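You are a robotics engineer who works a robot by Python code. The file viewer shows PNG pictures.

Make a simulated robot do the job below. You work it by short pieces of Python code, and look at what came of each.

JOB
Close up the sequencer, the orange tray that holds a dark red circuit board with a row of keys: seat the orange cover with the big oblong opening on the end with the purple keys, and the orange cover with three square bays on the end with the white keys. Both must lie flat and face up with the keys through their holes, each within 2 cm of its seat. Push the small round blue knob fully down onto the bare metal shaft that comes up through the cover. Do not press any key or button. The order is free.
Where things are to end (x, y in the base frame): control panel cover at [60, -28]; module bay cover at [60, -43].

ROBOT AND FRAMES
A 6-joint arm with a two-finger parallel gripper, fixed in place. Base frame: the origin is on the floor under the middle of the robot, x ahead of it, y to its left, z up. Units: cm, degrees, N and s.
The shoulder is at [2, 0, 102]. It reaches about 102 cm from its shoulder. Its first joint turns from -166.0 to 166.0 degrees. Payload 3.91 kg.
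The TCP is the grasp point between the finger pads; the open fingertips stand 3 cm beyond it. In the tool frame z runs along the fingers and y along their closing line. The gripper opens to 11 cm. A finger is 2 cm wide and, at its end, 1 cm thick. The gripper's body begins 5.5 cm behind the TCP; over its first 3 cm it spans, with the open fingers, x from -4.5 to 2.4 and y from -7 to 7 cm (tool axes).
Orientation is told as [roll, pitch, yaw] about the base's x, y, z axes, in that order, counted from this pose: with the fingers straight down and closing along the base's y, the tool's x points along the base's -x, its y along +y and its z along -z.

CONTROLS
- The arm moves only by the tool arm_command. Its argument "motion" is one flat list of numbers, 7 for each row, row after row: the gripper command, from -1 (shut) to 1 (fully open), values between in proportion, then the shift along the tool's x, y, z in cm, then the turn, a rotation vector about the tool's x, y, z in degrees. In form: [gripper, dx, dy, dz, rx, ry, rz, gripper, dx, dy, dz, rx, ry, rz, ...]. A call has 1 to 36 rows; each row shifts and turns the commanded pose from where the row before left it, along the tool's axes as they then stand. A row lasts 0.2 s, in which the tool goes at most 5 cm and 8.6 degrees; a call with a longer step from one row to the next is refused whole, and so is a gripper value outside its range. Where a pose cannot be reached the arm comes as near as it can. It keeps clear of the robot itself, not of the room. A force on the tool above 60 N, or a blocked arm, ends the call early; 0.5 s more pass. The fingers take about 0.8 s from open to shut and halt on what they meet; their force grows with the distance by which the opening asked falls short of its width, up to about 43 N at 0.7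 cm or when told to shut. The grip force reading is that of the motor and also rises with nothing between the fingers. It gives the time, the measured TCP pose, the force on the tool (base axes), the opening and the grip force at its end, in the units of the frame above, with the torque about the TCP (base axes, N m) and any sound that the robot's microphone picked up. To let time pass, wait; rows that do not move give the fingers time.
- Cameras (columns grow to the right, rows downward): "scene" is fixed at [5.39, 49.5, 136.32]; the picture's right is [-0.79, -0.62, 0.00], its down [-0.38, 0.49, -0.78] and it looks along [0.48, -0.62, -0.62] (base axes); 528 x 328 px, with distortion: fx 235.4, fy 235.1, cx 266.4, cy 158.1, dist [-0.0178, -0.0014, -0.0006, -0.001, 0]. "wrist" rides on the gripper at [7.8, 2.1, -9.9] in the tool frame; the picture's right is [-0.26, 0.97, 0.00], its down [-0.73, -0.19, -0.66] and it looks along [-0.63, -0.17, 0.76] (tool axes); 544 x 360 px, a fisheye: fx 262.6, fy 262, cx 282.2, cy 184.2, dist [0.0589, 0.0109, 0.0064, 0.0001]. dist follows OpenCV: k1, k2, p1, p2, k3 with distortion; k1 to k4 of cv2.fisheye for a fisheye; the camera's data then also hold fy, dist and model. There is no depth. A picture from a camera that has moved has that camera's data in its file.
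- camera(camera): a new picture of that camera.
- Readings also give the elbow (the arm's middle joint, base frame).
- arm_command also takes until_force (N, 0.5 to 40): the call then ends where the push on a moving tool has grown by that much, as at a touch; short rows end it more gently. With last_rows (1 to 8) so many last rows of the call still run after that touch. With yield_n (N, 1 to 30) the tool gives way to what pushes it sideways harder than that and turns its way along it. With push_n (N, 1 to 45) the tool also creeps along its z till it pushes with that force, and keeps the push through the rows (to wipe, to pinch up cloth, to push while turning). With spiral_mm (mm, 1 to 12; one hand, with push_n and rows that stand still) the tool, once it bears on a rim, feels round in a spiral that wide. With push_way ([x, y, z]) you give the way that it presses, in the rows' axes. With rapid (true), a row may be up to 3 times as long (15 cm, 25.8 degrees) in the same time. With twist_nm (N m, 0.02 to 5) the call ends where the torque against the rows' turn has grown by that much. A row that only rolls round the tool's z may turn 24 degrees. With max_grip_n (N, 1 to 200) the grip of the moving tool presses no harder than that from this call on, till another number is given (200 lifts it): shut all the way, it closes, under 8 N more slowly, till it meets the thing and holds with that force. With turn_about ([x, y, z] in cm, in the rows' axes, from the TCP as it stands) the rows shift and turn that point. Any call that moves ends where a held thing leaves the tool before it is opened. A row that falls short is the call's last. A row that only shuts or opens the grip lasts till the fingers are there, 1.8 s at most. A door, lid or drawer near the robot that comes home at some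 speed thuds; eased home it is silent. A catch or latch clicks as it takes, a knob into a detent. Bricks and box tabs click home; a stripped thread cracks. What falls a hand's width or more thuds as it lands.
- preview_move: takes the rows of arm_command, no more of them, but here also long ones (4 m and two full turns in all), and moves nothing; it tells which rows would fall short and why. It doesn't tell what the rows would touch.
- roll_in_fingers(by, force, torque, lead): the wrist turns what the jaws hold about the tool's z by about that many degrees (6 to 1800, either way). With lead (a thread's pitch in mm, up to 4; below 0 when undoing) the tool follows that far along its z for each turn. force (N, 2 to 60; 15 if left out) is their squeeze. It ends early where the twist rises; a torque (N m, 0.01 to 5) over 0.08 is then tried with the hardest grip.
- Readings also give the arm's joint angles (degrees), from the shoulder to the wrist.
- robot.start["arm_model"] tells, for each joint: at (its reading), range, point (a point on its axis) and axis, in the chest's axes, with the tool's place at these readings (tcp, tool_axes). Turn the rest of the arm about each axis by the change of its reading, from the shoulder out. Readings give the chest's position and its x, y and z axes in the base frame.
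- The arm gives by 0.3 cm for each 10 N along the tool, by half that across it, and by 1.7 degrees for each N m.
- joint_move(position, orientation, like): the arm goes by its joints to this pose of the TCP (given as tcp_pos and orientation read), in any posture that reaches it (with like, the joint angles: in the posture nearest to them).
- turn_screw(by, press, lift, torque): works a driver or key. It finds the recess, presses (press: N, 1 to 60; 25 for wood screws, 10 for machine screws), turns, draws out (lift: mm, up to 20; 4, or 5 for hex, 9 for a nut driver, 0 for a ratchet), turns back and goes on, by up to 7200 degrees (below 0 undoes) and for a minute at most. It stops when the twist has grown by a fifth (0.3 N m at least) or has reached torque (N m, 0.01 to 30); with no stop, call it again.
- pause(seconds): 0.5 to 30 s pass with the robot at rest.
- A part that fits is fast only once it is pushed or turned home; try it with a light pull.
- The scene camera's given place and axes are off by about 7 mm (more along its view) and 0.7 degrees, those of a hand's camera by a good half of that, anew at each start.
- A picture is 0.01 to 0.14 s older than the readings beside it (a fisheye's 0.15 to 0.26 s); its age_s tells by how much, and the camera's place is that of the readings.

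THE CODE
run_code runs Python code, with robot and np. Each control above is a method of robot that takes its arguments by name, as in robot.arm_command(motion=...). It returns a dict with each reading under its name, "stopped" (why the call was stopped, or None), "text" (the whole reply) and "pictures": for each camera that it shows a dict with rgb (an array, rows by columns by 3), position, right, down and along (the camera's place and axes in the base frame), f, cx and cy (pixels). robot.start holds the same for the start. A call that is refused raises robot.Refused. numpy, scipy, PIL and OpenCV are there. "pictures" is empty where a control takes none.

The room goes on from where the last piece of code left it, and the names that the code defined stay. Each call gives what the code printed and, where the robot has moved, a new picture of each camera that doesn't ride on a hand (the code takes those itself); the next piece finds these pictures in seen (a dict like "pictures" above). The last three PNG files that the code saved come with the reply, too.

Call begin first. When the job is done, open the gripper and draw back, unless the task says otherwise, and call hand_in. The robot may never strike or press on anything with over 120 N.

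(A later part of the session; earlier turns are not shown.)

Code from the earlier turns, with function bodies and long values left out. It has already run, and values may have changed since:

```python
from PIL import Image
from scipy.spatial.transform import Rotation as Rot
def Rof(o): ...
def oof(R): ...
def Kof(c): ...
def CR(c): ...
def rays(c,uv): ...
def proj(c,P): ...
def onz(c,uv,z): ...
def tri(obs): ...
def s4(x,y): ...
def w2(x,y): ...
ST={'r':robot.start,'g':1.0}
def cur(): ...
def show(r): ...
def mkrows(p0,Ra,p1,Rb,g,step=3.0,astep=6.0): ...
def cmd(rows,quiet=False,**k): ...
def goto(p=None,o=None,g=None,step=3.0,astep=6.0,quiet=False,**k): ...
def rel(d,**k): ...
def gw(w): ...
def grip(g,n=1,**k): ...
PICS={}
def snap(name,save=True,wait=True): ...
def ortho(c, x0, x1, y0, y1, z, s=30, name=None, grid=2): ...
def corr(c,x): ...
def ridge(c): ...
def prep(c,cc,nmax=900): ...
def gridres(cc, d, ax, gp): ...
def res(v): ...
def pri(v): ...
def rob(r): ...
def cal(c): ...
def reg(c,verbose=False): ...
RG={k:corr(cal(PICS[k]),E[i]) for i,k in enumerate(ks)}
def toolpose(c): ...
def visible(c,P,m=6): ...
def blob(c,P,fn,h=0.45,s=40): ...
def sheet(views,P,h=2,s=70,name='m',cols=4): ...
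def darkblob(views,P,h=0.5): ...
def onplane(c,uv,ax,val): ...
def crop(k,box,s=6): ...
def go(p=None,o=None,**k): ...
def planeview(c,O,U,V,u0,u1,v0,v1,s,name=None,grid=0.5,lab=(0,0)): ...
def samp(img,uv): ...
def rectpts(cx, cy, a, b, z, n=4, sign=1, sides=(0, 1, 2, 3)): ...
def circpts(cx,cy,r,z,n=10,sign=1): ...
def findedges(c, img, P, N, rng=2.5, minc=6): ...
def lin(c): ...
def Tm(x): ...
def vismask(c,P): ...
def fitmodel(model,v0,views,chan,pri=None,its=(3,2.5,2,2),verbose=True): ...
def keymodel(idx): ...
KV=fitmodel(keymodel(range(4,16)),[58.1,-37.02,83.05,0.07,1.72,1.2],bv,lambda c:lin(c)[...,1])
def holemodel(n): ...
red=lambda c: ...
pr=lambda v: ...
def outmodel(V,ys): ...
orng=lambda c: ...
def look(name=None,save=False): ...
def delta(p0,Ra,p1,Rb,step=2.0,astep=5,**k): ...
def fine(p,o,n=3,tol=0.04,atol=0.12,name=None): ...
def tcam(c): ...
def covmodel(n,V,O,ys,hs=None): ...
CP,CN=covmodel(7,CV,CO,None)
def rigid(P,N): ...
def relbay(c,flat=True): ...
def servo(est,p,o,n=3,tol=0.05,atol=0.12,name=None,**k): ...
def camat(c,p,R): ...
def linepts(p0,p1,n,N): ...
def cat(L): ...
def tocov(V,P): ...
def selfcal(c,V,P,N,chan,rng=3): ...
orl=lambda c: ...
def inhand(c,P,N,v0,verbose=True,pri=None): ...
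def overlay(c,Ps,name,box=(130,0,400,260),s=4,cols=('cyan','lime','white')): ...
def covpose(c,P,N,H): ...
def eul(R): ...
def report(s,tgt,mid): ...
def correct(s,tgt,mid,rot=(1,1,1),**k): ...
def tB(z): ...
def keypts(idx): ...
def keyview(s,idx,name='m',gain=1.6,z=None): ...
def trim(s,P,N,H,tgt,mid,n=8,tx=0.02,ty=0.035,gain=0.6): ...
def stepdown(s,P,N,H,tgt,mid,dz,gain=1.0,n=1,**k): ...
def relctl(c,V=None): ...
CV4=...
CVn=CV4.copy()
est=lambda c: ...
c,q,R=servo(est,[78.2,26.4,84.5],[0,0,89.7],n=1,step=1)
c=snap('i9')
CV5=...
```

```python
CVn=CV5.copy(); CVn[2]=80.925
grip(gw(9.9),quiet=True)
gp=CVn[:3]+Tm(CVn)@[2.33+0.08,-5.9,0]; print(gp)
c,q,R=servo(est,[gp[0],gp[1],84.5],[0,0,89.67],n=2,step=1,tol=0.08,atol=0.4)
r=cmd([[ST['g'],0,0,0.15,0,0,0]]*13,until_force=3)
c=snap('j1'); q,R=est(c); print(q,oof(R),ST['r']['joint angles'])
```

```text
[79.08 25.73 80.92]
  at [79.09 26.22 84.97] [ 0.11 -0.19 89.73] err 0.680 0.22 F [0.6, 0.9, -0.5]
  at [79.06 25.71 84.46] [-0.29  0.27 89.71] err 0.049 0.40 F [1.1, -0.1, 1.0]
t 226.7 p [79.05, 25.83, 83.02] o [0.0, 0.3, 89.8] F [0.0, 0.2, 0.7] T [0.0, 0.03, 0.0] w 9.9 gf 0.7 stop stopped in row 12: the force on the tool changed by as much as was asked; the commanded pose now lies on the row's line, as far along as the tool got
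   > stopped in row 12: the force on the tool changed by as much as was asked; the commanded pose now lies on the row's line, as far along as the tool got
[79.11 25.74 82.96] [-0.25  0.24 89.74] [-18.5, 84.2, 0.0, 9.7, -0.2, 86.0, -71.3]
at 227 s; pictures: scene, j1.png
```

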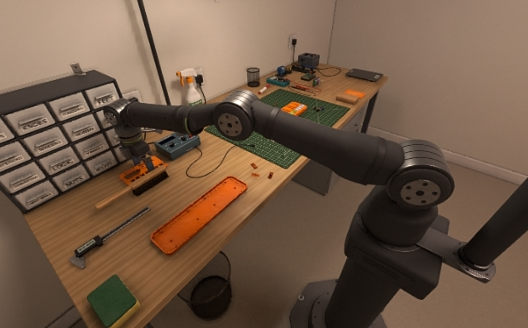

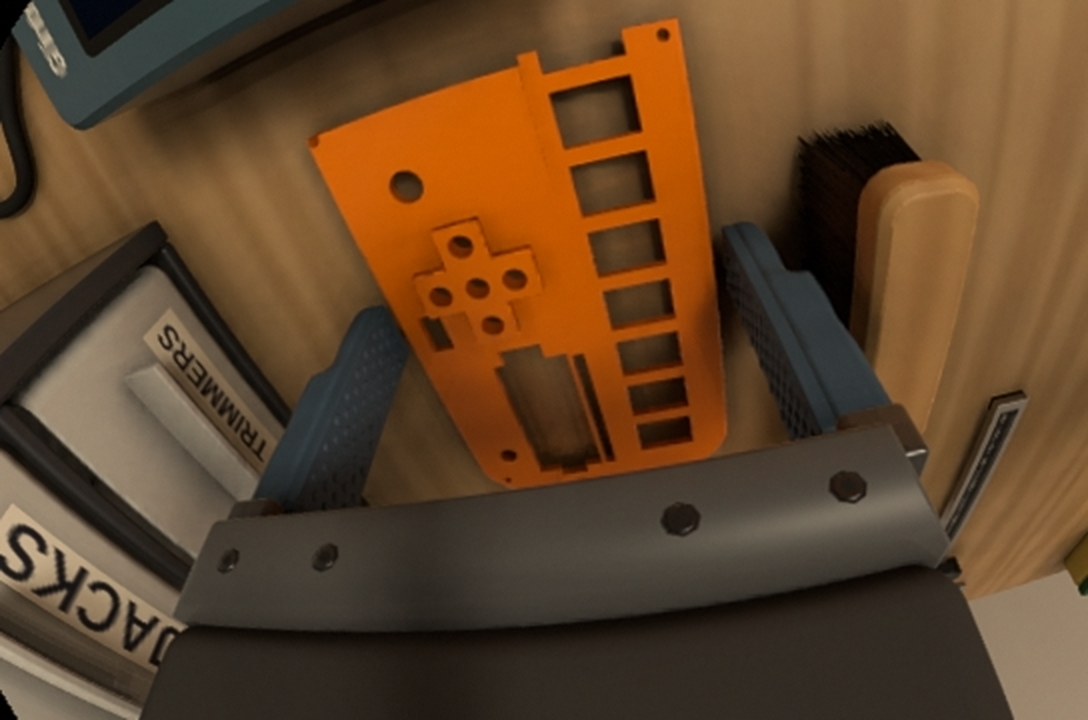

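```python
RG['j1']=camat(PICS['j1'],*est(PICS['j1']))
def cf(uv,z): return tocov(CVn,onz(RG['j1'],w2(*uv),80.925+z)[0])
sh=cf((407,186),0.0); cr_=[cf(uv,0.25) for uv in [(461,245),(441,296),(477,288),(514,279),(492,325)]]; rs_=cf((508,456),0); s2=cf((664,35),0)
print(sh,cr_,rs_,s2)
L=[(CP,CN),circpts(sh[0],sh[1],0.41,0,16),circpts(rs_[0],rs_[1],0.27,0,10),circpts(s2[0],s2[1],0.13,0,8)]+[circpts(h[0],h[1],0.29,0.25,10) for h in cr_]
L+=[linepts([-2.15,-12,-0.05],[-2.15,0,-0.05],24,[1,0,0]),linepts([6.82,-11.5,0],[6.82,0,0],24,[-1,0,0]),linepts([1.8,-12.27,0],[6,-12.27,0],8,[0,1,0])]
P,N=cat(L)
CP2,CN2=selfcal(RG['j1'],CVn,P,N,orl); print(len(P),len(CP2))
p,R=est(PICS['j1']); Rv=R.T@Tm(CVn); HC0=np.r_[R.T@(CVn[:3]-p),eul(Rv)]; print(HC0)
HC=inhand(PICS['j1'],CP2,CN2,HC0)
cmd([[ST['g'],0,0,-0.05,0,0,0]],quiet=True)
r=grip(gw(7.5),max_grip_n=20)
c=snap('j2',False); HC=inhand(c,CP2,CN2,HC0)
delta(p,R,p+[-0.1,0,1.5],R,step=0.3)
c=snap('j3',False); HC=inhand(c,CP2,CN2,HC)
overlay(tcam(c),[CP2@Tm(HC).T+HC[:3]],'m')
```

```text
[  4.83 -10.29   0.  ] [array([ 4.02, -8.48,  0.25]), array([ 5.12, -7.17,  0.25]), array([ 4.07, -7.15,  0.25]), array([ 3.03, -7.17,  0.25]), array([ 4.09, -5.9 ,  0.25])] [ 5.61 -0.11  0.  ] [ -1.81 -12.16   0.  ]
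252 246
[  -5.9     2.45    2.   -179.76   -0.26  -89.93]
n 246 med 0.001 [-5.899, 2.446, 2.004, -179.752, -0.257, -89.927]
t 228.7 p [79.06, 25.83, 83.02] o [-0.1, 0.3, 89.8] F [-0.1, -0.9, 0.5] T [0.0, 0.03, 0.02] w 9.03 gf 17.7 stop None
   > mean force: [0.22, -0.03, 0.13]
n 238 med 0.096 [-5.898, 2.396, 1.999, -179.743, -0.154, -89.956]
t 230.8 p [78.97, 25.71, 84.61] o [0.0, 0.3, 89.8] F [-0.1, 0.1, -0.4] T [-0.03, 0.01, 0.01] w 9.03 gf 17.6 stop None
n 234 med 0.097 [-5.896, 2.397, 2.001, -179.764, -0.114, -89.955]
at 231 s; pictures: scene, m.png
```

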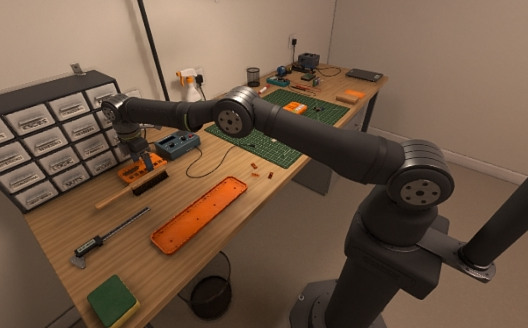

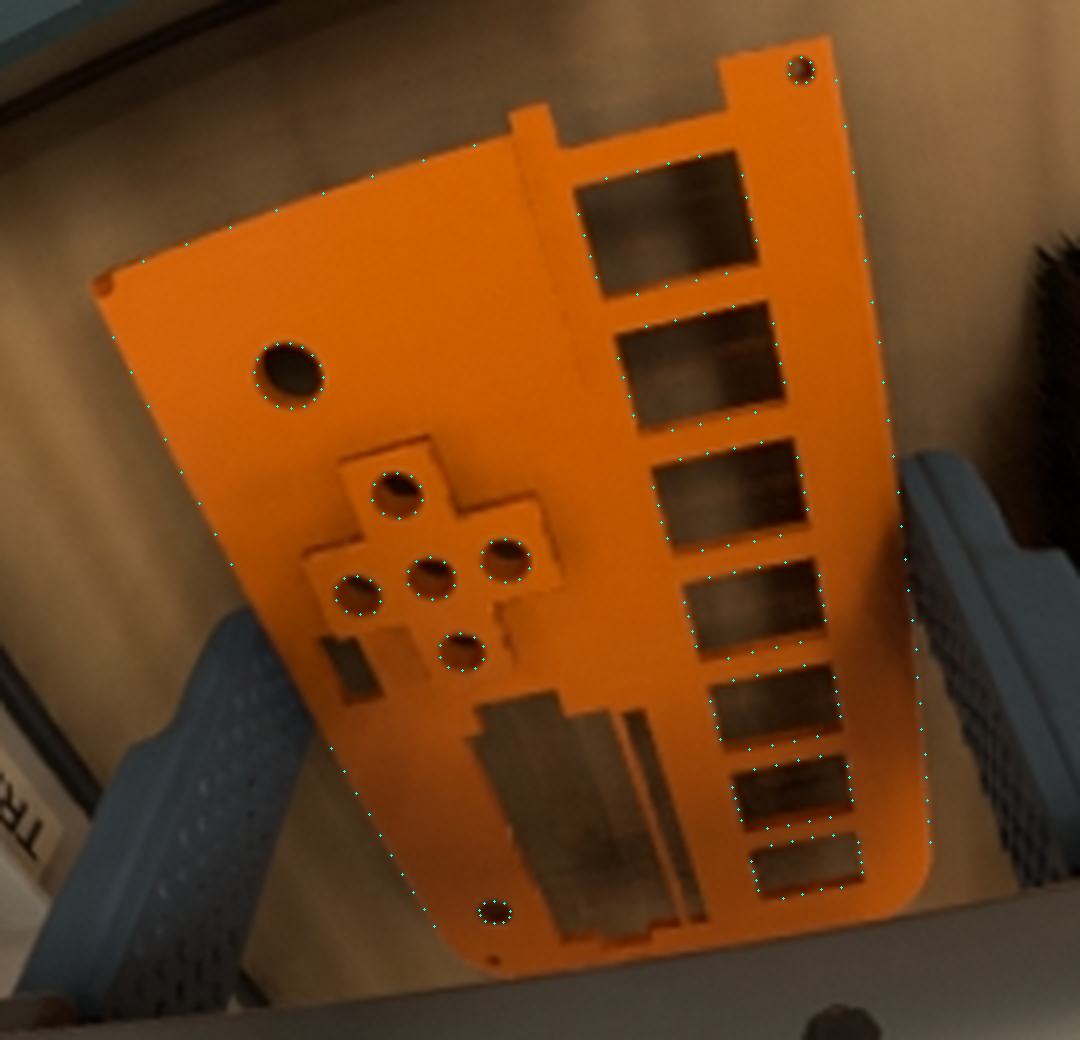

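```python
go([77.9,25.7,88.5],step=1.0); go([73,24,92],[0,0,90],step=1.5); go([63,-5,93],[0,0,90],step=3); go([60.5,-28.5,91],[0,0,90.1],step=3)
c=snap('k1'); s=covpose(c,CP2,CN2,HC)
K0=KV[:3]+Tm([0,0,0,0,0,KV[3]])@[0,14.4,0]
def tC(z): return [K0[0],K0[1],z,KV[3]]
midC=np.array([1.5,-6.5,0]); report(s,tC(85.5),midC)
RGs=[k for k in RG if k[0] in 'bh' and k[1].isdigit()]
BT={}
for n,h,fn in zip(['red','blu','gry','grn','yel'],cr_,[lambda im:im[...,0]-im[...,1],lambda im:im[...,2]-im[...,0],lambda im:im[...,1],lambda im:im[...,1]-im[...,0],lambda im:im[...,1]]):
    P=K0+Tm([0,0,0,0,0,KV[3]])@h; P0=P.copy(); P[2]=82.85
    for it in range(2):
        P,e=tri([(RG[k],blob(RG[k],P,fn,0.45)) for k in RGs if visible(RG[k],P) and rays(RG[k],proj(RG[k],P))[0][2]<-0.88])
    BT[n]=P; print(n,P,'hole-btn',np.round((P0-P)[:2],3).tolist(),len(e),max(e))
```

```text
cover mid err [-0.034, 0.071, 3.654] z 89.15 ang err [-0.03  0.25 -0.35] H [  -5.9     2.4     2.01 -179.85   -0.23  -89.94] tcp [ 60.43 -28.43  91.18]
red [ 62.1  -31.09  83.01] hole-btn [-0.018, 0.0] 10 0.02
blu [ 63.17 -29.8   82.96] hole-btn [0.011, 0.02] 8 0.05
gry [ 62.12 -29.8   83.09] hole-btn [0.016, 0.034] 9 0.02
grn [ 61.09 -29.8   82.92] hole-btn [0.001, 0.025] 10 0.01
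yel [ 62.12 -28.55  83.06] hole-btn [0.022, 0.043] 10 0.02
at 239 s; pictures: scene, k1.png
```

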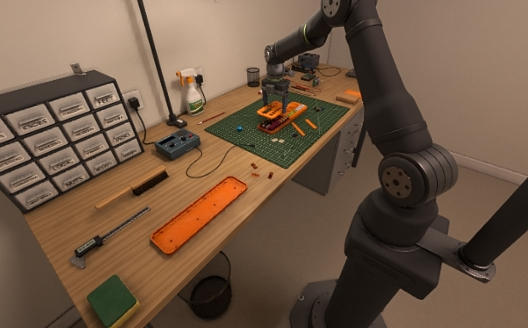

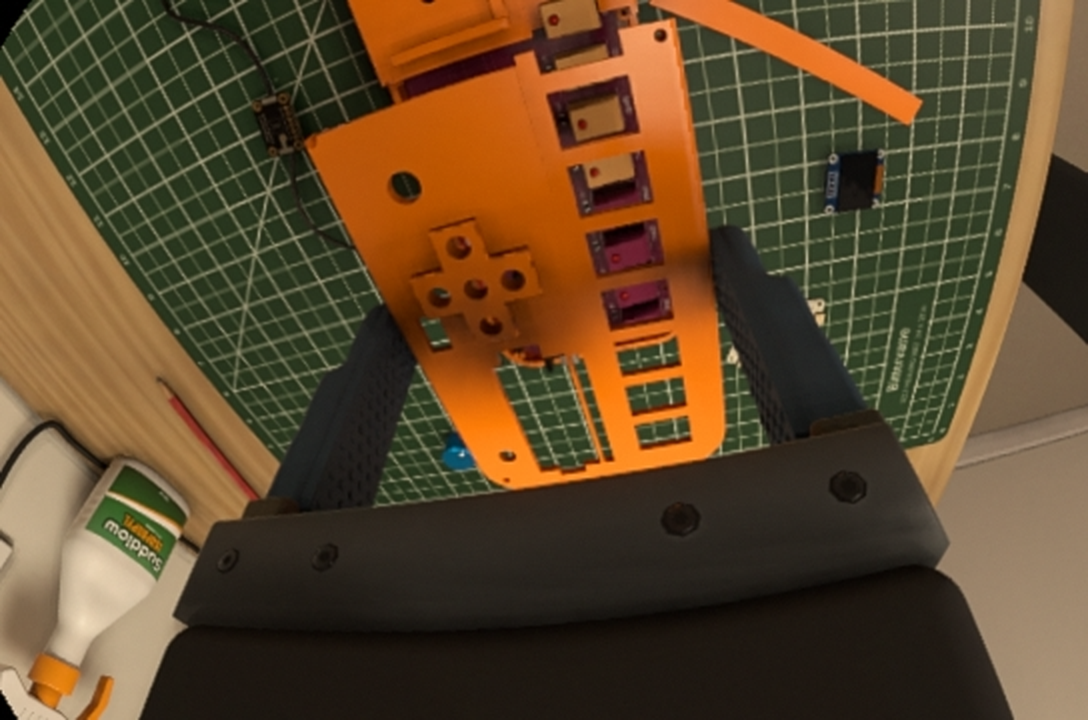

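```python
RG['k1']=s['cr']
def edgemodel(xs,sign,z):
    def m(v): return np.array([[x,v[0],z] for x in xs]),np.array([[0,sign,0.]]*len(xs))
    return m
for k in ['h0','h1','k1']:
    print(k,RG[k]['position']); 
    fitmodel(edgemodel(np.linspace(60,64,14),-1,82.74),[-34.9],[RG[k]],orl)
Image.fromarray(np.hstack([ortho(RG[k],55.5,65.5,-37.5,-32.5,82.72,80,'tmp',1) for k in ['h0','h1','k1']])).save('m.png')
print(CP2[-8:])
print('pico',tri([(RG['b10'],w2(578,112)),(RG['b11'],w2(546,42)),(RG['b5'],w2(585,451)),(RG['h1'],w2(555,369))]))
planeview(RG['g6'],[60.6,0,0],[0,-1,0],[0,0,1],19,36,80.5,86,70,'o1');
```

```text
h0 [ 52.79 -33.76 102.89]
n 14 med 0.092 [-34.802]
h1 [ 57.38 -35.82  99.95]
n 14 med 0.05 [-34.822]
k1 [ 57.8  -36.2  101.17]
n 14 med 0.001 [-34.827]
[[  1.8  -12.24   0.  ]
 [  2.4  -12.25   0.  ]
 [  3.   -12.25   0.  ]
 [  3.6  -12.24   0.  ]
 [  4.2  -12.24   0.  ]
 [  4.8  -12.24   0.  ]
 [  5.4  -12.24   0.  ]
 [  6.   -12.24   0.  ]]
pico (array([ 61.56, -21.7 ,  83.26]), [0.02, 0.03, 0.07, 0.04])
at 239 s; pictures: tmp.png, m.png, o1.png
```

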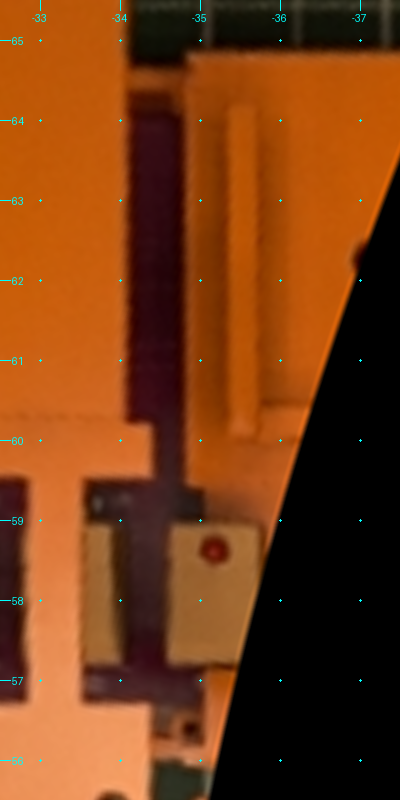

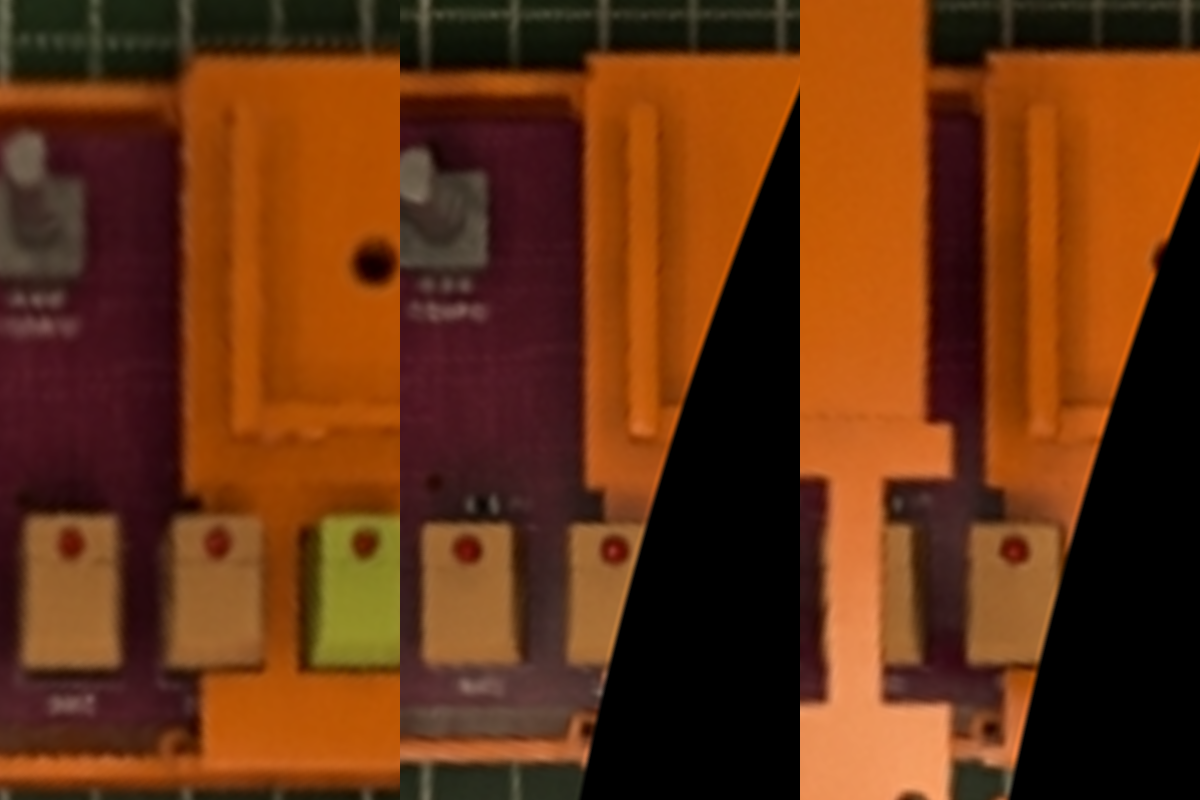

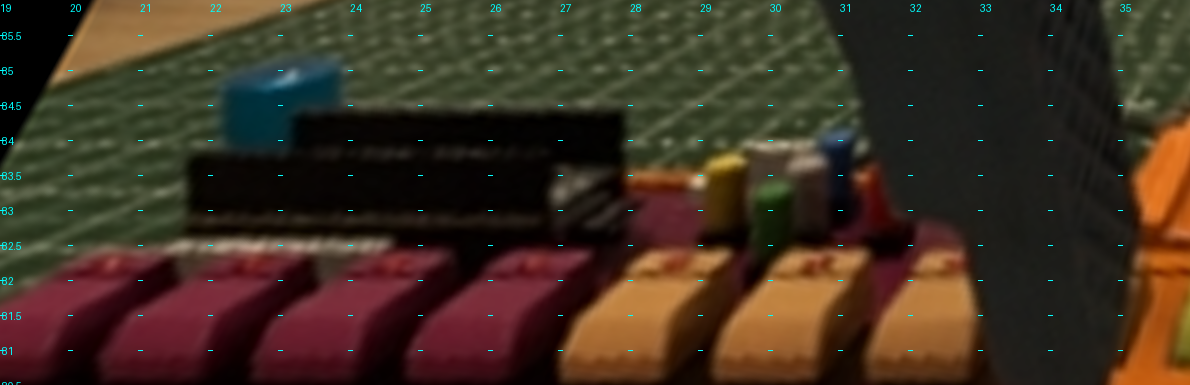

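```python
def tC(z,dy=0.02): return [K0[0],K0[1]+dy,z,KV[3]]
correct(s,tC(86.0),midC,step=1.0,quiet=True)
c=snap('k2',False); s=covpose(c,CP2,CN2,HC); report(s,tC(86.0),midC);
```

```text
cover mid err [-0.027, 0.065, -0.048] z 85.95 ang err [ 0.34 -0.1   0.18] H [  -5.89    2.4     2.   -179.82   -0.23  -89.96] tcp [ 60.42 -28.42  87.98]
at 241 s; pictures: scene
```

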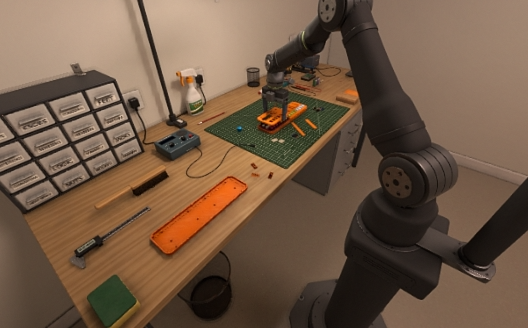

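```python
def reapproach(s,tgt,mid,back=(-0.15,-0.25,0.5),brot=(-0.7,-0.7,-0.7),rot=(1,1,1)):
    Rg=Tm([0,0,0,0,0,tgt[3]]); m=s['pc']+s['Rc']@mid; mg=np.array(tgt[:3])+Rg@mid
    dR=Rot.from_rotvec(Rot.from_matrix(Rg@s['Rc'].T).as_rotvec()*np.array(rot)).as_matrix()
    p1=mg+dR@(s['pt']-m); R1=dR@s['Rt']; pb=p1+np.array(back); Rb=Rot.from_rotvec(np.radians(brot)).as_matrix()@R1
    z=[[ST['g'],0,0,0,0,0,0]]
    rows=mkrows(s['pt'],s['Rt'],pb,Rb,ST['g'],0.5)+z*2+mkrows(pb,Rb,p1,R1,ST['g'],0.2)
    return cmd(rows,quiet=True)
for i in range(3):
    reapproach(s,tC(85.0),midC); c=snap('k2',False); s=covpose(c,CP2,CN2,HC); e=report(s,tC(85.0),midC)
    if np.abs(e[:2]).max()<0.02 and np.abs(eul(s['Rc'])-[0,0,KV[3]]).max()<0.1: break
```

```text
cover mid err [0.02, -0.002, 0.116] z 85.12 ang err [ 0.09 -0.2  -0.13] H [  -5.89    2.4     2.   -179.82   -0.19  -89.94] tcp [ 60.47 -28.48  87.15]
  cover mid err [0.124, 0.073, -0.017] z 84.98 ang err [-0.19  0.07 -0.13] H [  -5.89    2.39    2.   -179.79   -0.06  -89.91] tcp [ 60.59 -28.4   87.  ]
  cover mid err [-0.115, -0.002, -0.084] z 84.92 ang err [-0.13 -0.26 -0.09] H [  -5.9     2.4     2.   -179.82   -0.25  -89.95] tcp [ 60.33 -28.48  86.95]
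at 248 s; pictures: scene
```

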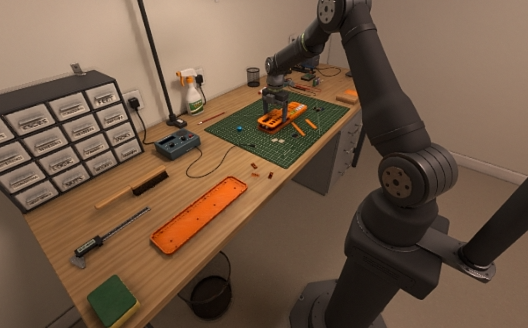

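```python
s=stepdown(s,CP2,CN2,HC,tC(84.5),midC,0.4,gain=0.9,n=2)
s=trim(s,CP2,CN2,HC,tC(84.5),midC,n=8,tx=0.03,ty=0.03,gain=0.6)
def ctlview(s,name='m',z=83.05):
    c=dict(s['cr']); c['rgb']=(255*(c['rgb']/255.)**(1/1.4)).astype(np.uint8)
    ortho(c,55.5,65.5,-36,-20.5,z,80,name,100)
c=snap('k3'); ctlview(s,z=s['pc'][2])
```

```text
cover mid err [-0.115, -0.002, 0.416] z 84.92 ang err [-0.13 -0.26 -0.09] H [  -5.9     2.4     2.   -179.82   -0.25  -89.95] tcp [ 60.33 -28.48  86.95]
->  cover mid err [0.038, -0.024, -0.054] z 84.45 ang err [-0.15 -0.31 -0.09] H [  -5.89    2.4     2.   -179.83   -0.21  -89.95] tcp [ 60.48 -28.5   86.47]
     ['mean force: [-0.04, 0.51, 0.11]'] [26.0, 52.9, 0.0, 67.3, 0.0, 59.1, -116.1]
  cover mid err [0.038, -0.024, -0.054] z 84.45 ang err [-0.15 -0.31 -0.09] H [  -5.89    2.4     2.   -179.83   -0.21  -89.95] tcp [ 60.48 -28.5   86.47]
  cover mid err [0.037, -0.022, -0.057] z 84.44 ang err [-0.14 -0.29 -0.09] H [  -5.89    2.4     2.   -179.83   -0.24  -89.95] tcp [ 60.48 -28.49  86.47]
  cover mid err [0.035, -0.021, -0.056] z 84.44 ang err [-0.15 -0.31 -0.09] H [  -5.89    2.4     2.   -179.83   -0.22  -89.95] tcp [ 60.48 -28.49  86.47]
  cover mid err [-0.113, -0.007, -0.069] z 84.43 ang err [-0.11 -0.31 -0.1 ] H [  -5.89    2.4     2.   -179.81   -0.22  -89.94] tcp [ 60.33 -28.48  86.46]
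  cover mid err [0.042, -0.025, 0.022] z 84.52 ang err [-0.13 -0.33 -0.09] H [  -5.89    2.4     2.   -179.82   -0.22  -89.95] tcp [ 60.48 -28.5   86.55]
  cover mid err [0.034, -0.023, 0.019] z 84.52 ang err [-0.1  -0.34 -0.09] H [  -5.89    2.4     2.   -179.82   -0.21  -89.95] tcp [ 60.47 -28.5   86.55]
  cover mid err [0.034, -0.023, 0.019] z 84.52 ang err [-0.11 -0.32 -0.08] H [  -5.89    2.4     2.   -179.82   -0.22  -89.95] tcp [ 60.48 -28.5   86.55]
  cover mid err [0.035, -0.024, 0.11] z 84.61 ang err [-0.14 -0.3  -0.08] H [  -5.89    2.4     2.   -179.83   -0.25  -89.96] tcp [ 60.48 -28.5   86.64]
  cover mid err [0.033, -0.024, 0.109] z 84.61 ang err [-0.13 -0.29 -0.08] H [  -5.89    2.4     2.   -179.84   -0.26  -89.95] tcp [ 60.47 -28.5   86.64]
at 256 s; pictures: scene, k3.png, m.png
```

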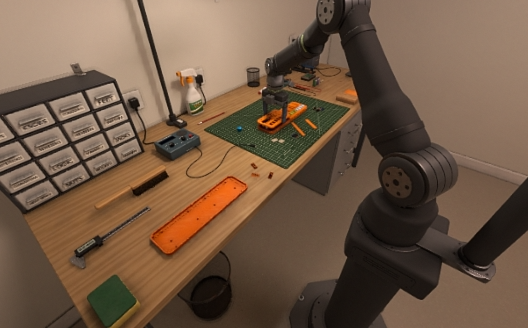

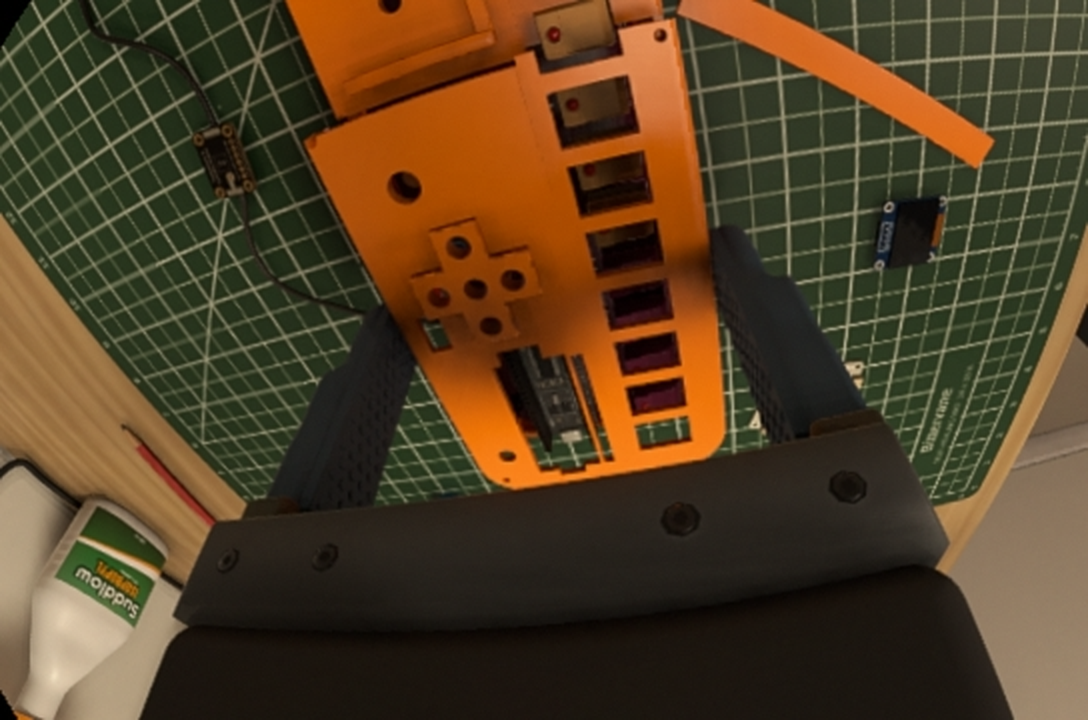

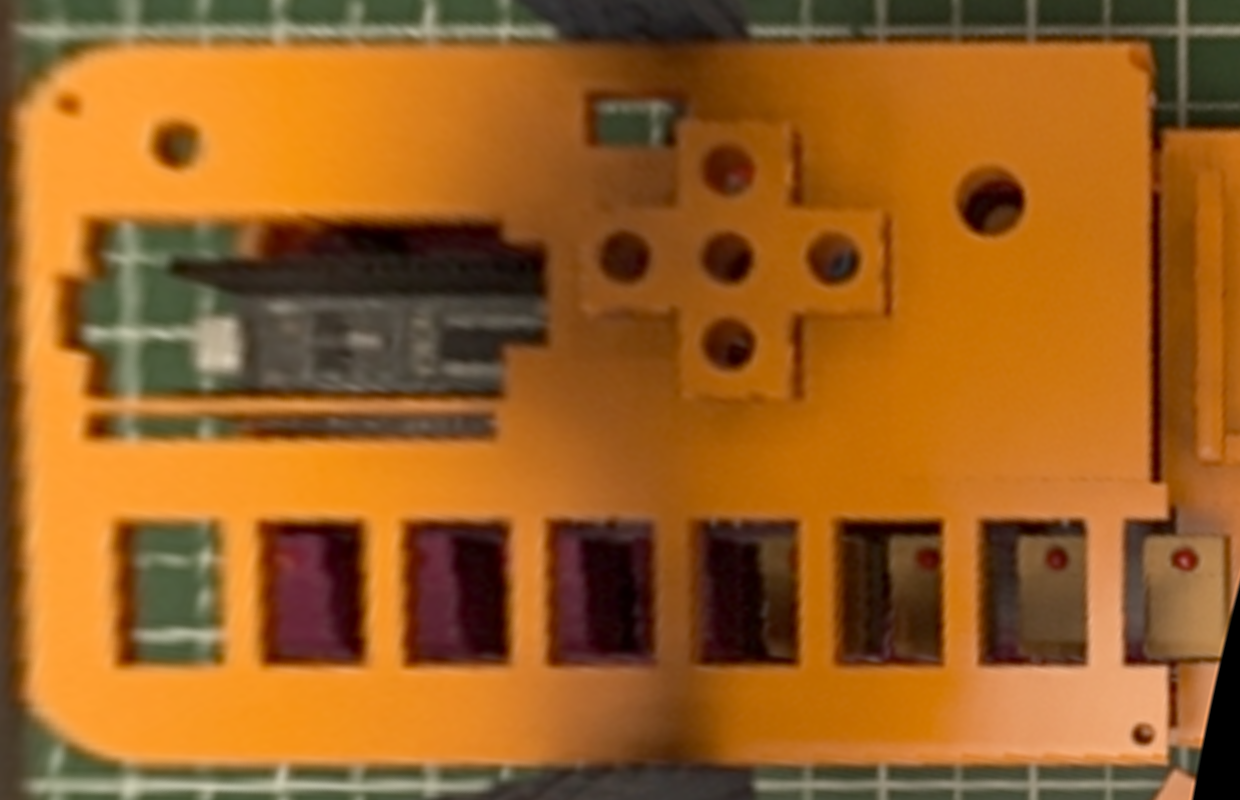

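```python
def rep(s,tgt,mid):
    Rg=Tm([0,0,0,0,0,tgt[3]]); m=s['pc']+s['Rc']@mid; mg=np.array(tgt[:3])+Rg@mid
    f=[l for l in ST['r']['text'].split('\n') if 'mean' in l]
    print('z %.2f err %.3f %.3f'%(m[2],*(m-mg)[:2]),'ang',eul(s['Rc']@Rg.T),'H',s['H'],f); return mg-m,m[2]
def mv(s,d,n=1,uf=1.5):
    r=cmd([[ST['g'],*(s['Rt'].T@np.array(d)/n),0,0,0]]*n,quiet=True,until_force=uf)
    c=snap('tmp',False); s=covpose(c,CP2,CN2,HC); s['stop']=r['stopped']; s['e'],s['z']=rep(s,tC(83),midC); return s
s=mv(s,[0,0.01,-0.2],2)
for i in range(8):
    if s['stop'] or s['z']<83.75: break
    e=s['e']; bad=np.abs(e[:2]).max()>0.06
    s=mv(s,[e[0]*0.4,e[1]*0.4,0 if bad else -0.15],2)
snap('k4'); ctlview(s,z=s['pc'][2])
```

```text
z 84.38 err -0.036 -0.090 ang [-0.09 -0.31 -0.1 ] H [  -5.89    2.4     1.99 -179.79   -0.22  -89.94] ['mean force: [-0.28, 0.02, -0.42]']
z 84.38 err 0.046 -0.032 ang [-0.12 -0.31 -0.09] H [  -5.89    2.4     2.   -179.82   -0.22  -89.94] ['mean force: [0.1, -0.29, 0.03]']
z 84.21 err 0.009 -0.060 ang [-0.09 -0.35 -0.09] H [  -5.89    2.4     2.   -179.8    -0.19  -89.95] ['mean force: [-0.03, -0.13, -0.21]']
z 84.20 err -0.048 0.020 ang [-0.09 -0.31 -0.1 ] H [  -5.89    2.4     2.   -179.78   -0.2   -89.94] ['mean force: [-0.2, 0.08, -0.46]']
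z 84.09 err -0.048 0.018 ang [-0.12 -0.3  -0.1 ] H [  -5.89    2.4     2.   -179.82   -0.21  -89.94] ['mean force: [0.35, 0.1, -0.33]']
z 83.92 err -0.047 0.020 ang [-0.13 -0.32 -0.09] H [  -5.89    2.4     2.   -179.83   -0.2   -89.94] ['mean force: [-0.02, -0.07, -0.85]']
z 83.76 err 0.035 0.077 ang [-0.14 -0.32 -0.09] H [  -5.89    2.4     2.   -179.83   -0.21  -89.95] ['mean force: [0.08, 0.32, 0.12]']
z 83.77 err 0.034 0.075 ang [-0.14 -0.31 -0.09] H [  -5.89    2.4     2.   -179.82   -0.22  -89.94] ['mean force: [-0.04, 0.07, 0.14]']
z 83.77 err 0.036 0.069 ang [-0.12 -0.31 -0.1 ] H [  -5.89    2.4     2.   -179.83   -0.21  -89.94] ['mean force: [0.08, 0.1, 0.08]']
at 268 s; pictures: scene, k4.png, m.png
```

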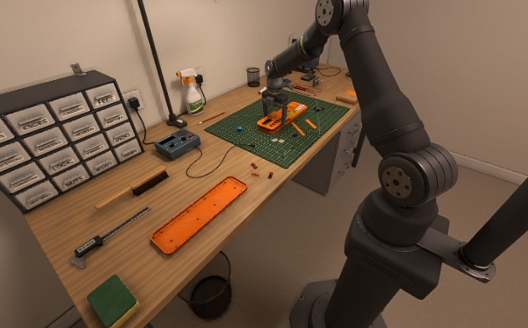

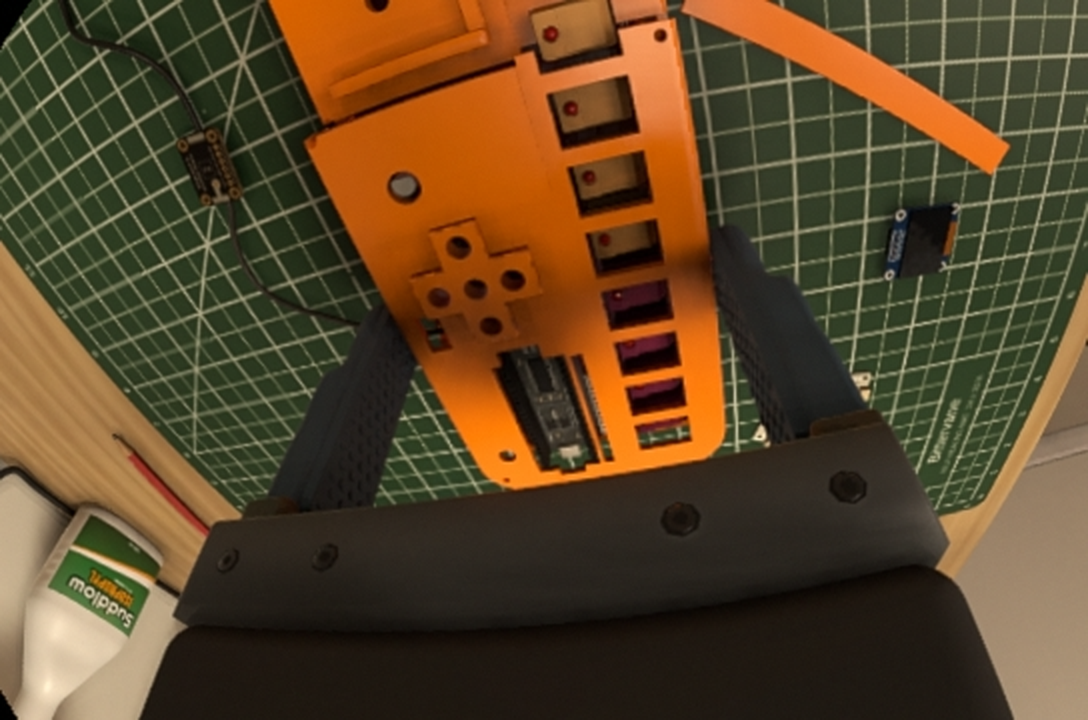

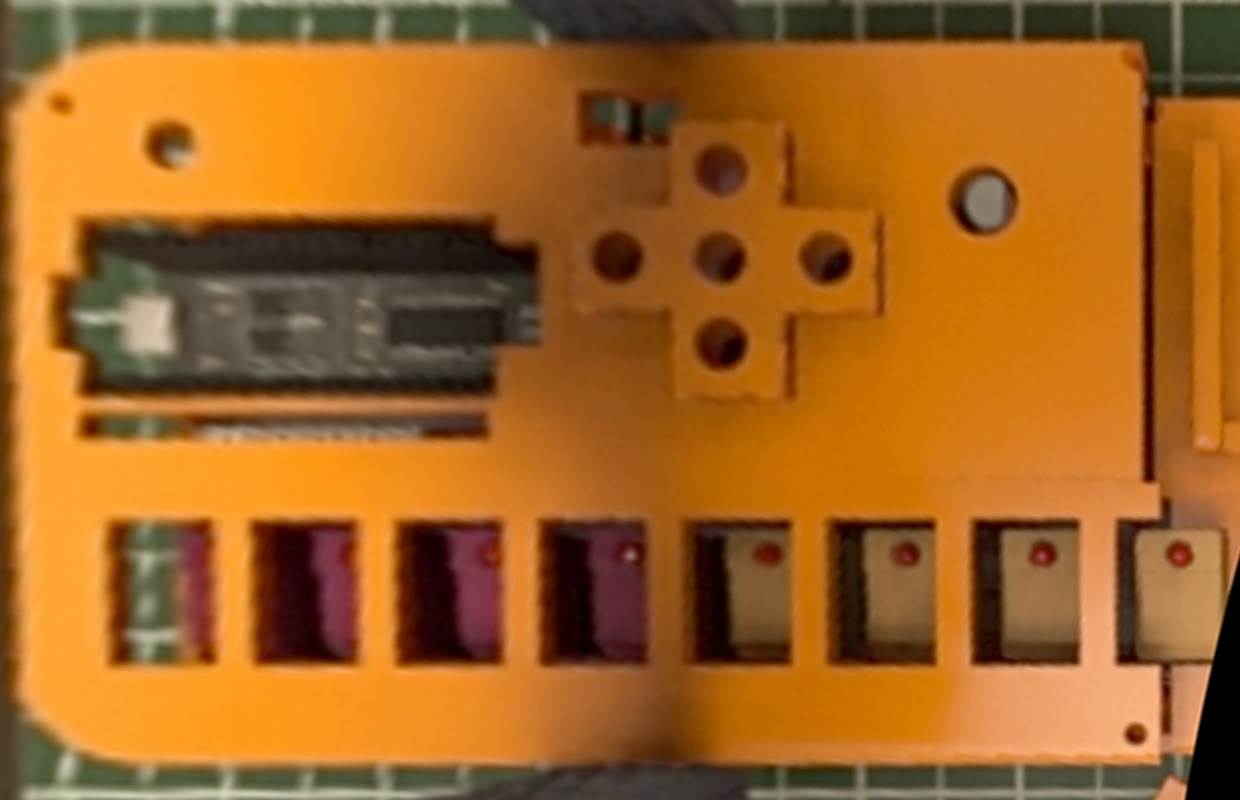

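```python
s=mv(s,[0,0,-0.15],2)
if not s['stop']: s=mv(s,[0,0,-(s['z']-83.5)],2)
for i in range(8):
    e=s['e']+[0.005,-0.035,0]
    if s['stop'] or (abs(e[0])<0.035 and abs(e[1])<0.035): break
    s=mv(s,[e[0]*0.45,e[1]*0.45,(83.5-s['z'])*0.5],1,uf=2.5)
```

```text
z 83.57 err 0.016 -0.065 ang [-0.11 -0.32 -0.1 ] H [  -5.9     2.39    2.   -179.81   -0.2   -89.93] ['mean force: [-0.04, -0.12, -0.39]']
z 83.47 err 0.016 -0.068 ang [-0.08 -0.36 -0.09] H [  -5.9     2.39    2.   -179.79   -0.16  -89.94] ['mean force: [0.12, 0.03, -0.51]']
at 270 s; pictures: scene
```

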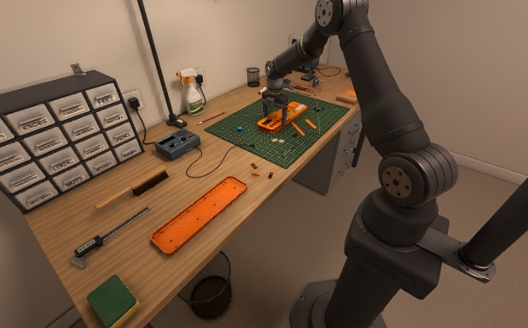

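```python
for i in range(4):
    s=mv(s,[0,0,-0.08],2,uf=1.2)
    if s['stop'] or abs(s['H'][2]-2.0)>0.03 or abs(s['H'][3]+179.8)>0.15 or np.abs(s['e'][:2]+[0.005,-0.035]).max()>0.05: break
snap('k5',False); ctlview(s,z=83.05)
```

```text
z 83.48 err 0.015 -0.068 ang [-0.08 -0.36 -0.1 ] H [  -5.9     2.39    2.   -179.79   -0.16  -89.94] ['mean force: [-0.21, 0.03, 0.19]']
z 83.36 err 0.018 -0.068 ang [-0.08 -0.36 -0.1 ] H [  -5.9     2.39    2.   -179.79   -0.14  -89.94] ['mean force: [0.29, -0.23, -0.28]']
t 273.7 p [60.45, -28.59, 85.32] o [-0.6, 0.3, 90.1] F [0.0, 0.0, 0.3] T [-0.03, -0.03, 0.03] w 9.03 gf 17.6 stop stopped in row 2: the force on the tool changed by as much as was asked; the commanded pose now lies on the row's line, as far along as the tool got
   > stopped in row 2: the force on the tool changed by as much as was asked; the commanded pose now lies on the row's line, as far along as the tool got
z 83.29 err -0.024 -0.030 ang [-0.11 -0.38 -0.08] H [  -5.9     2.39    2.   -179.78   -0.18  -89.95] ['mean force: [0.42, 0.1, -0.42]']
at 275 s; pictures: scene, m.png
```

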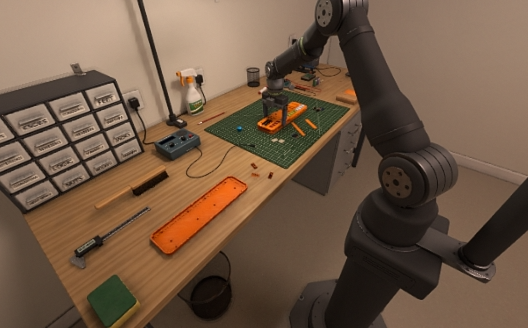

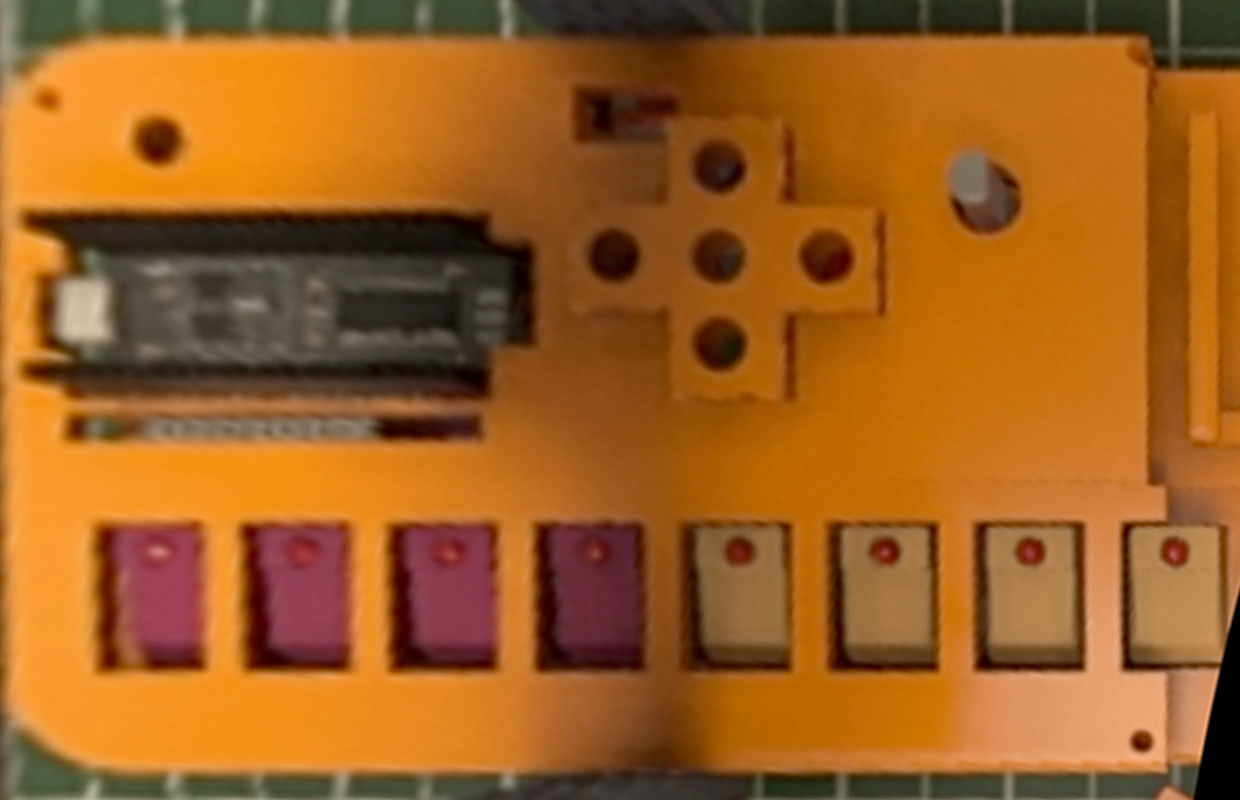

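```python
for i in range(4):
    s=mv(s,[0,0,-0.08],2,uf=1.5)
    if s['stop'] or abs(s['H'][2]-2.0)>0.03 or abs(s['H'][3]+179.8)>0.15 or np.abs(s['e'][:2]+[0.005,-0.035]).max()>0.06: break
snap('k6',False); ctlview(s,z=83.05)
```

```text
t 275.9 p [60.47, -28.61, 85.31] o [-0.6, 0.4, 90.1] F [-0.1, 0.2, 0.4] T [-0.07, -0.07, 0.01] w 9.03 gf 17.2 stop stopped in row 2: the force on the tool changed by as much as was asked; the commanded pose now lies on the row's line, as far along as the tool got
   > stopped in row 2: the force on the tool changed by as much as was asked; the commanded pose now lies on the row's line, as far along as the tool got
z 83.28 err -0.000 -0.052 ang [-0.16 -0.41 -0.08] H [  -5.9     2.39    2.   -179.8    -0.17  -89.94] ['mean force: [0.31, 0.25, 0.58]']
at 277 s; pictures: scene, m.png
```

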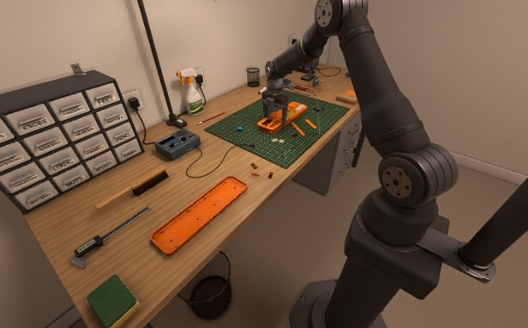

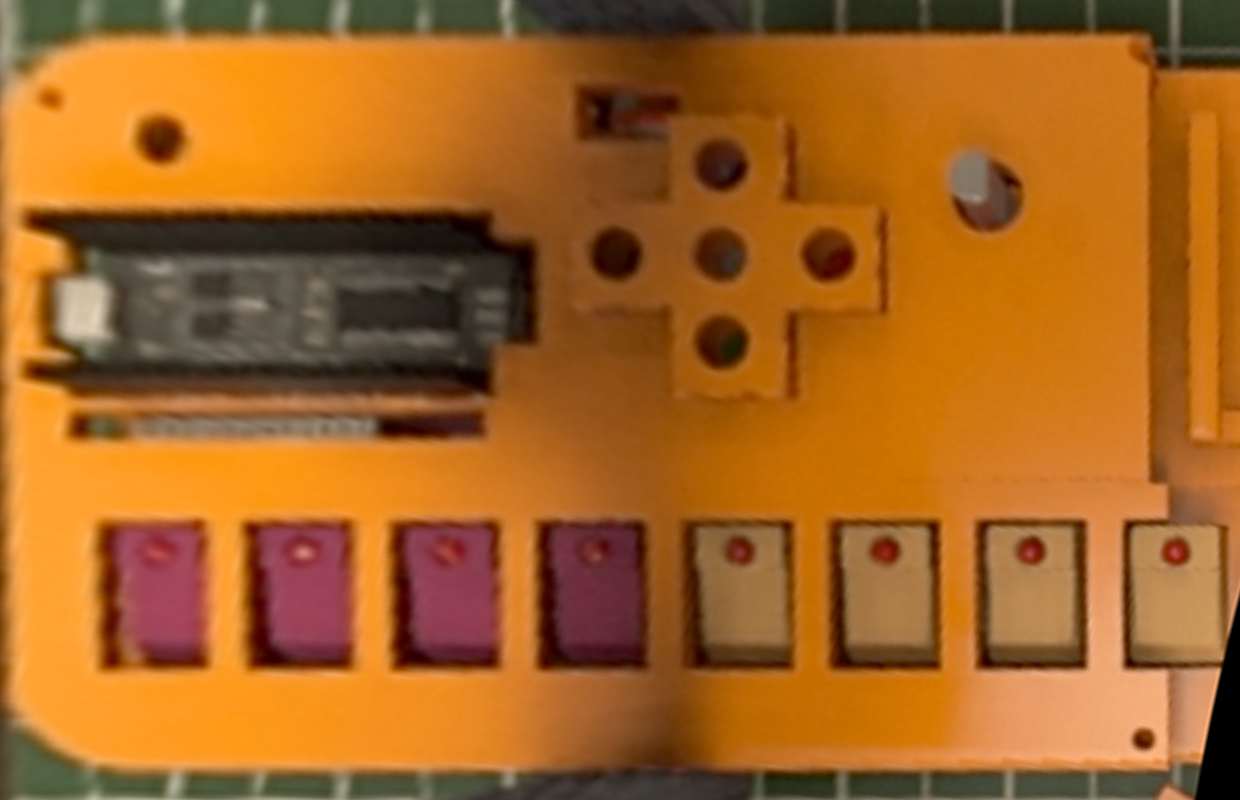

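```python
def ft(n=12):
    F=[];T=[]
    for i in range(n):
        r=robot.pause(seconds=0.5); ST['r']=r; T.append(r['wrist_torque'])
        F.append(eval([l for l in r['text'].split('\n') if 'mean' in l][0].split(':')[1]))
    print('F',np.mean(F,0),'T',np.round(np.mean(T,0),3).tolist(),'sd',np.round(np.std(T,0)/np.sqrt(n),3).tolist()); return np.mean(F,0),np.mean(T,0)
F1,T1=ft(16)
```

```text
F [-0.   -0.12  1.24] T [-0.094, -0.058, 0.001] sd [0.005, 0.006, 0.006]
at 285 s; pictures: scene
```

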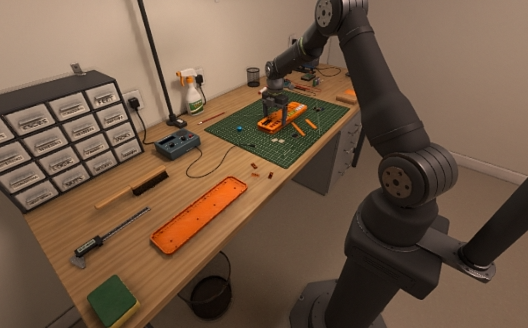

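```python
F1b,T1b=ft(16)
s=mv(s,[0,0,0.3],2,uf=3)
F0,T0=ft(30)
dF=(F1+F1b)/2-F0; dT=(T1+T1b)/2-T0; print(dF,dT.round(3).tolist(),'contact at',s['pt'][0]-dT[1]/dF[2]*100,s['pt'][1]+dT[0]/dF[2]*100)
```

```text
F [-0.01 -0.    1.06] T [-0.091, -0.059, 0.001] sd [0.006, 0.005, 0.003]
z 83.53 err 0.001 -0.053 ang [ 0.12 -0.09  0.4 ] H [  -5.9     2.39    2.01 -179.89   -0.18  -89.93] ['mean force: [-0.16, 0.26, -0.48]']
F [ 0.05  0.02 -0.35] T [-0.001, -0.003, 0.001] sd [0.003, 0.003, 0.005]
[-0.05 -0.08  1.49] [-0.092, -0.055, -0.0] contact at 64.15520788299037 -34.67785706295004
at 310 s; pictures: scene
```

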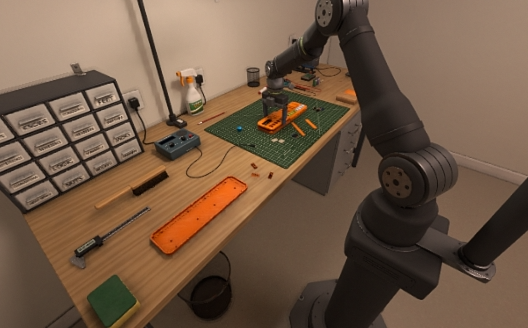

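```python
r=cmd([[ST['g'],*(s['Rt'].T@np.array([0,0,0.25])),0,0,0]]*6,until_force=4)
rel([0,0,3.5],step=1,quiet=True)
go([76.5,-25,89],[0,0,90],step=2.5)
c=snap('l1'); s=covpose(c,CP2,CN2,HC); print(s['pc'],eul(s['Rc']),s['H'])
ortho(RG['b6'],64,86,-36,-10,80.4,36,'o1',2);
```

```text
t 311.4 p [60.36, -28.53, 87.11] o [-0.4, 0.0, 90.6] F [0.1, -0.1, 0.0] T [-0.03, 0.02, -0.01] w 9.03 gf 17.5 stop None
[ 74.27 -19.01  86.72] [-0.14  0.42 -0.56] [  -5.89    2.4     2.01 -179.9    -0.22  -89.94]
at 315 s; pictures: scene, l1.png, o1.png
```

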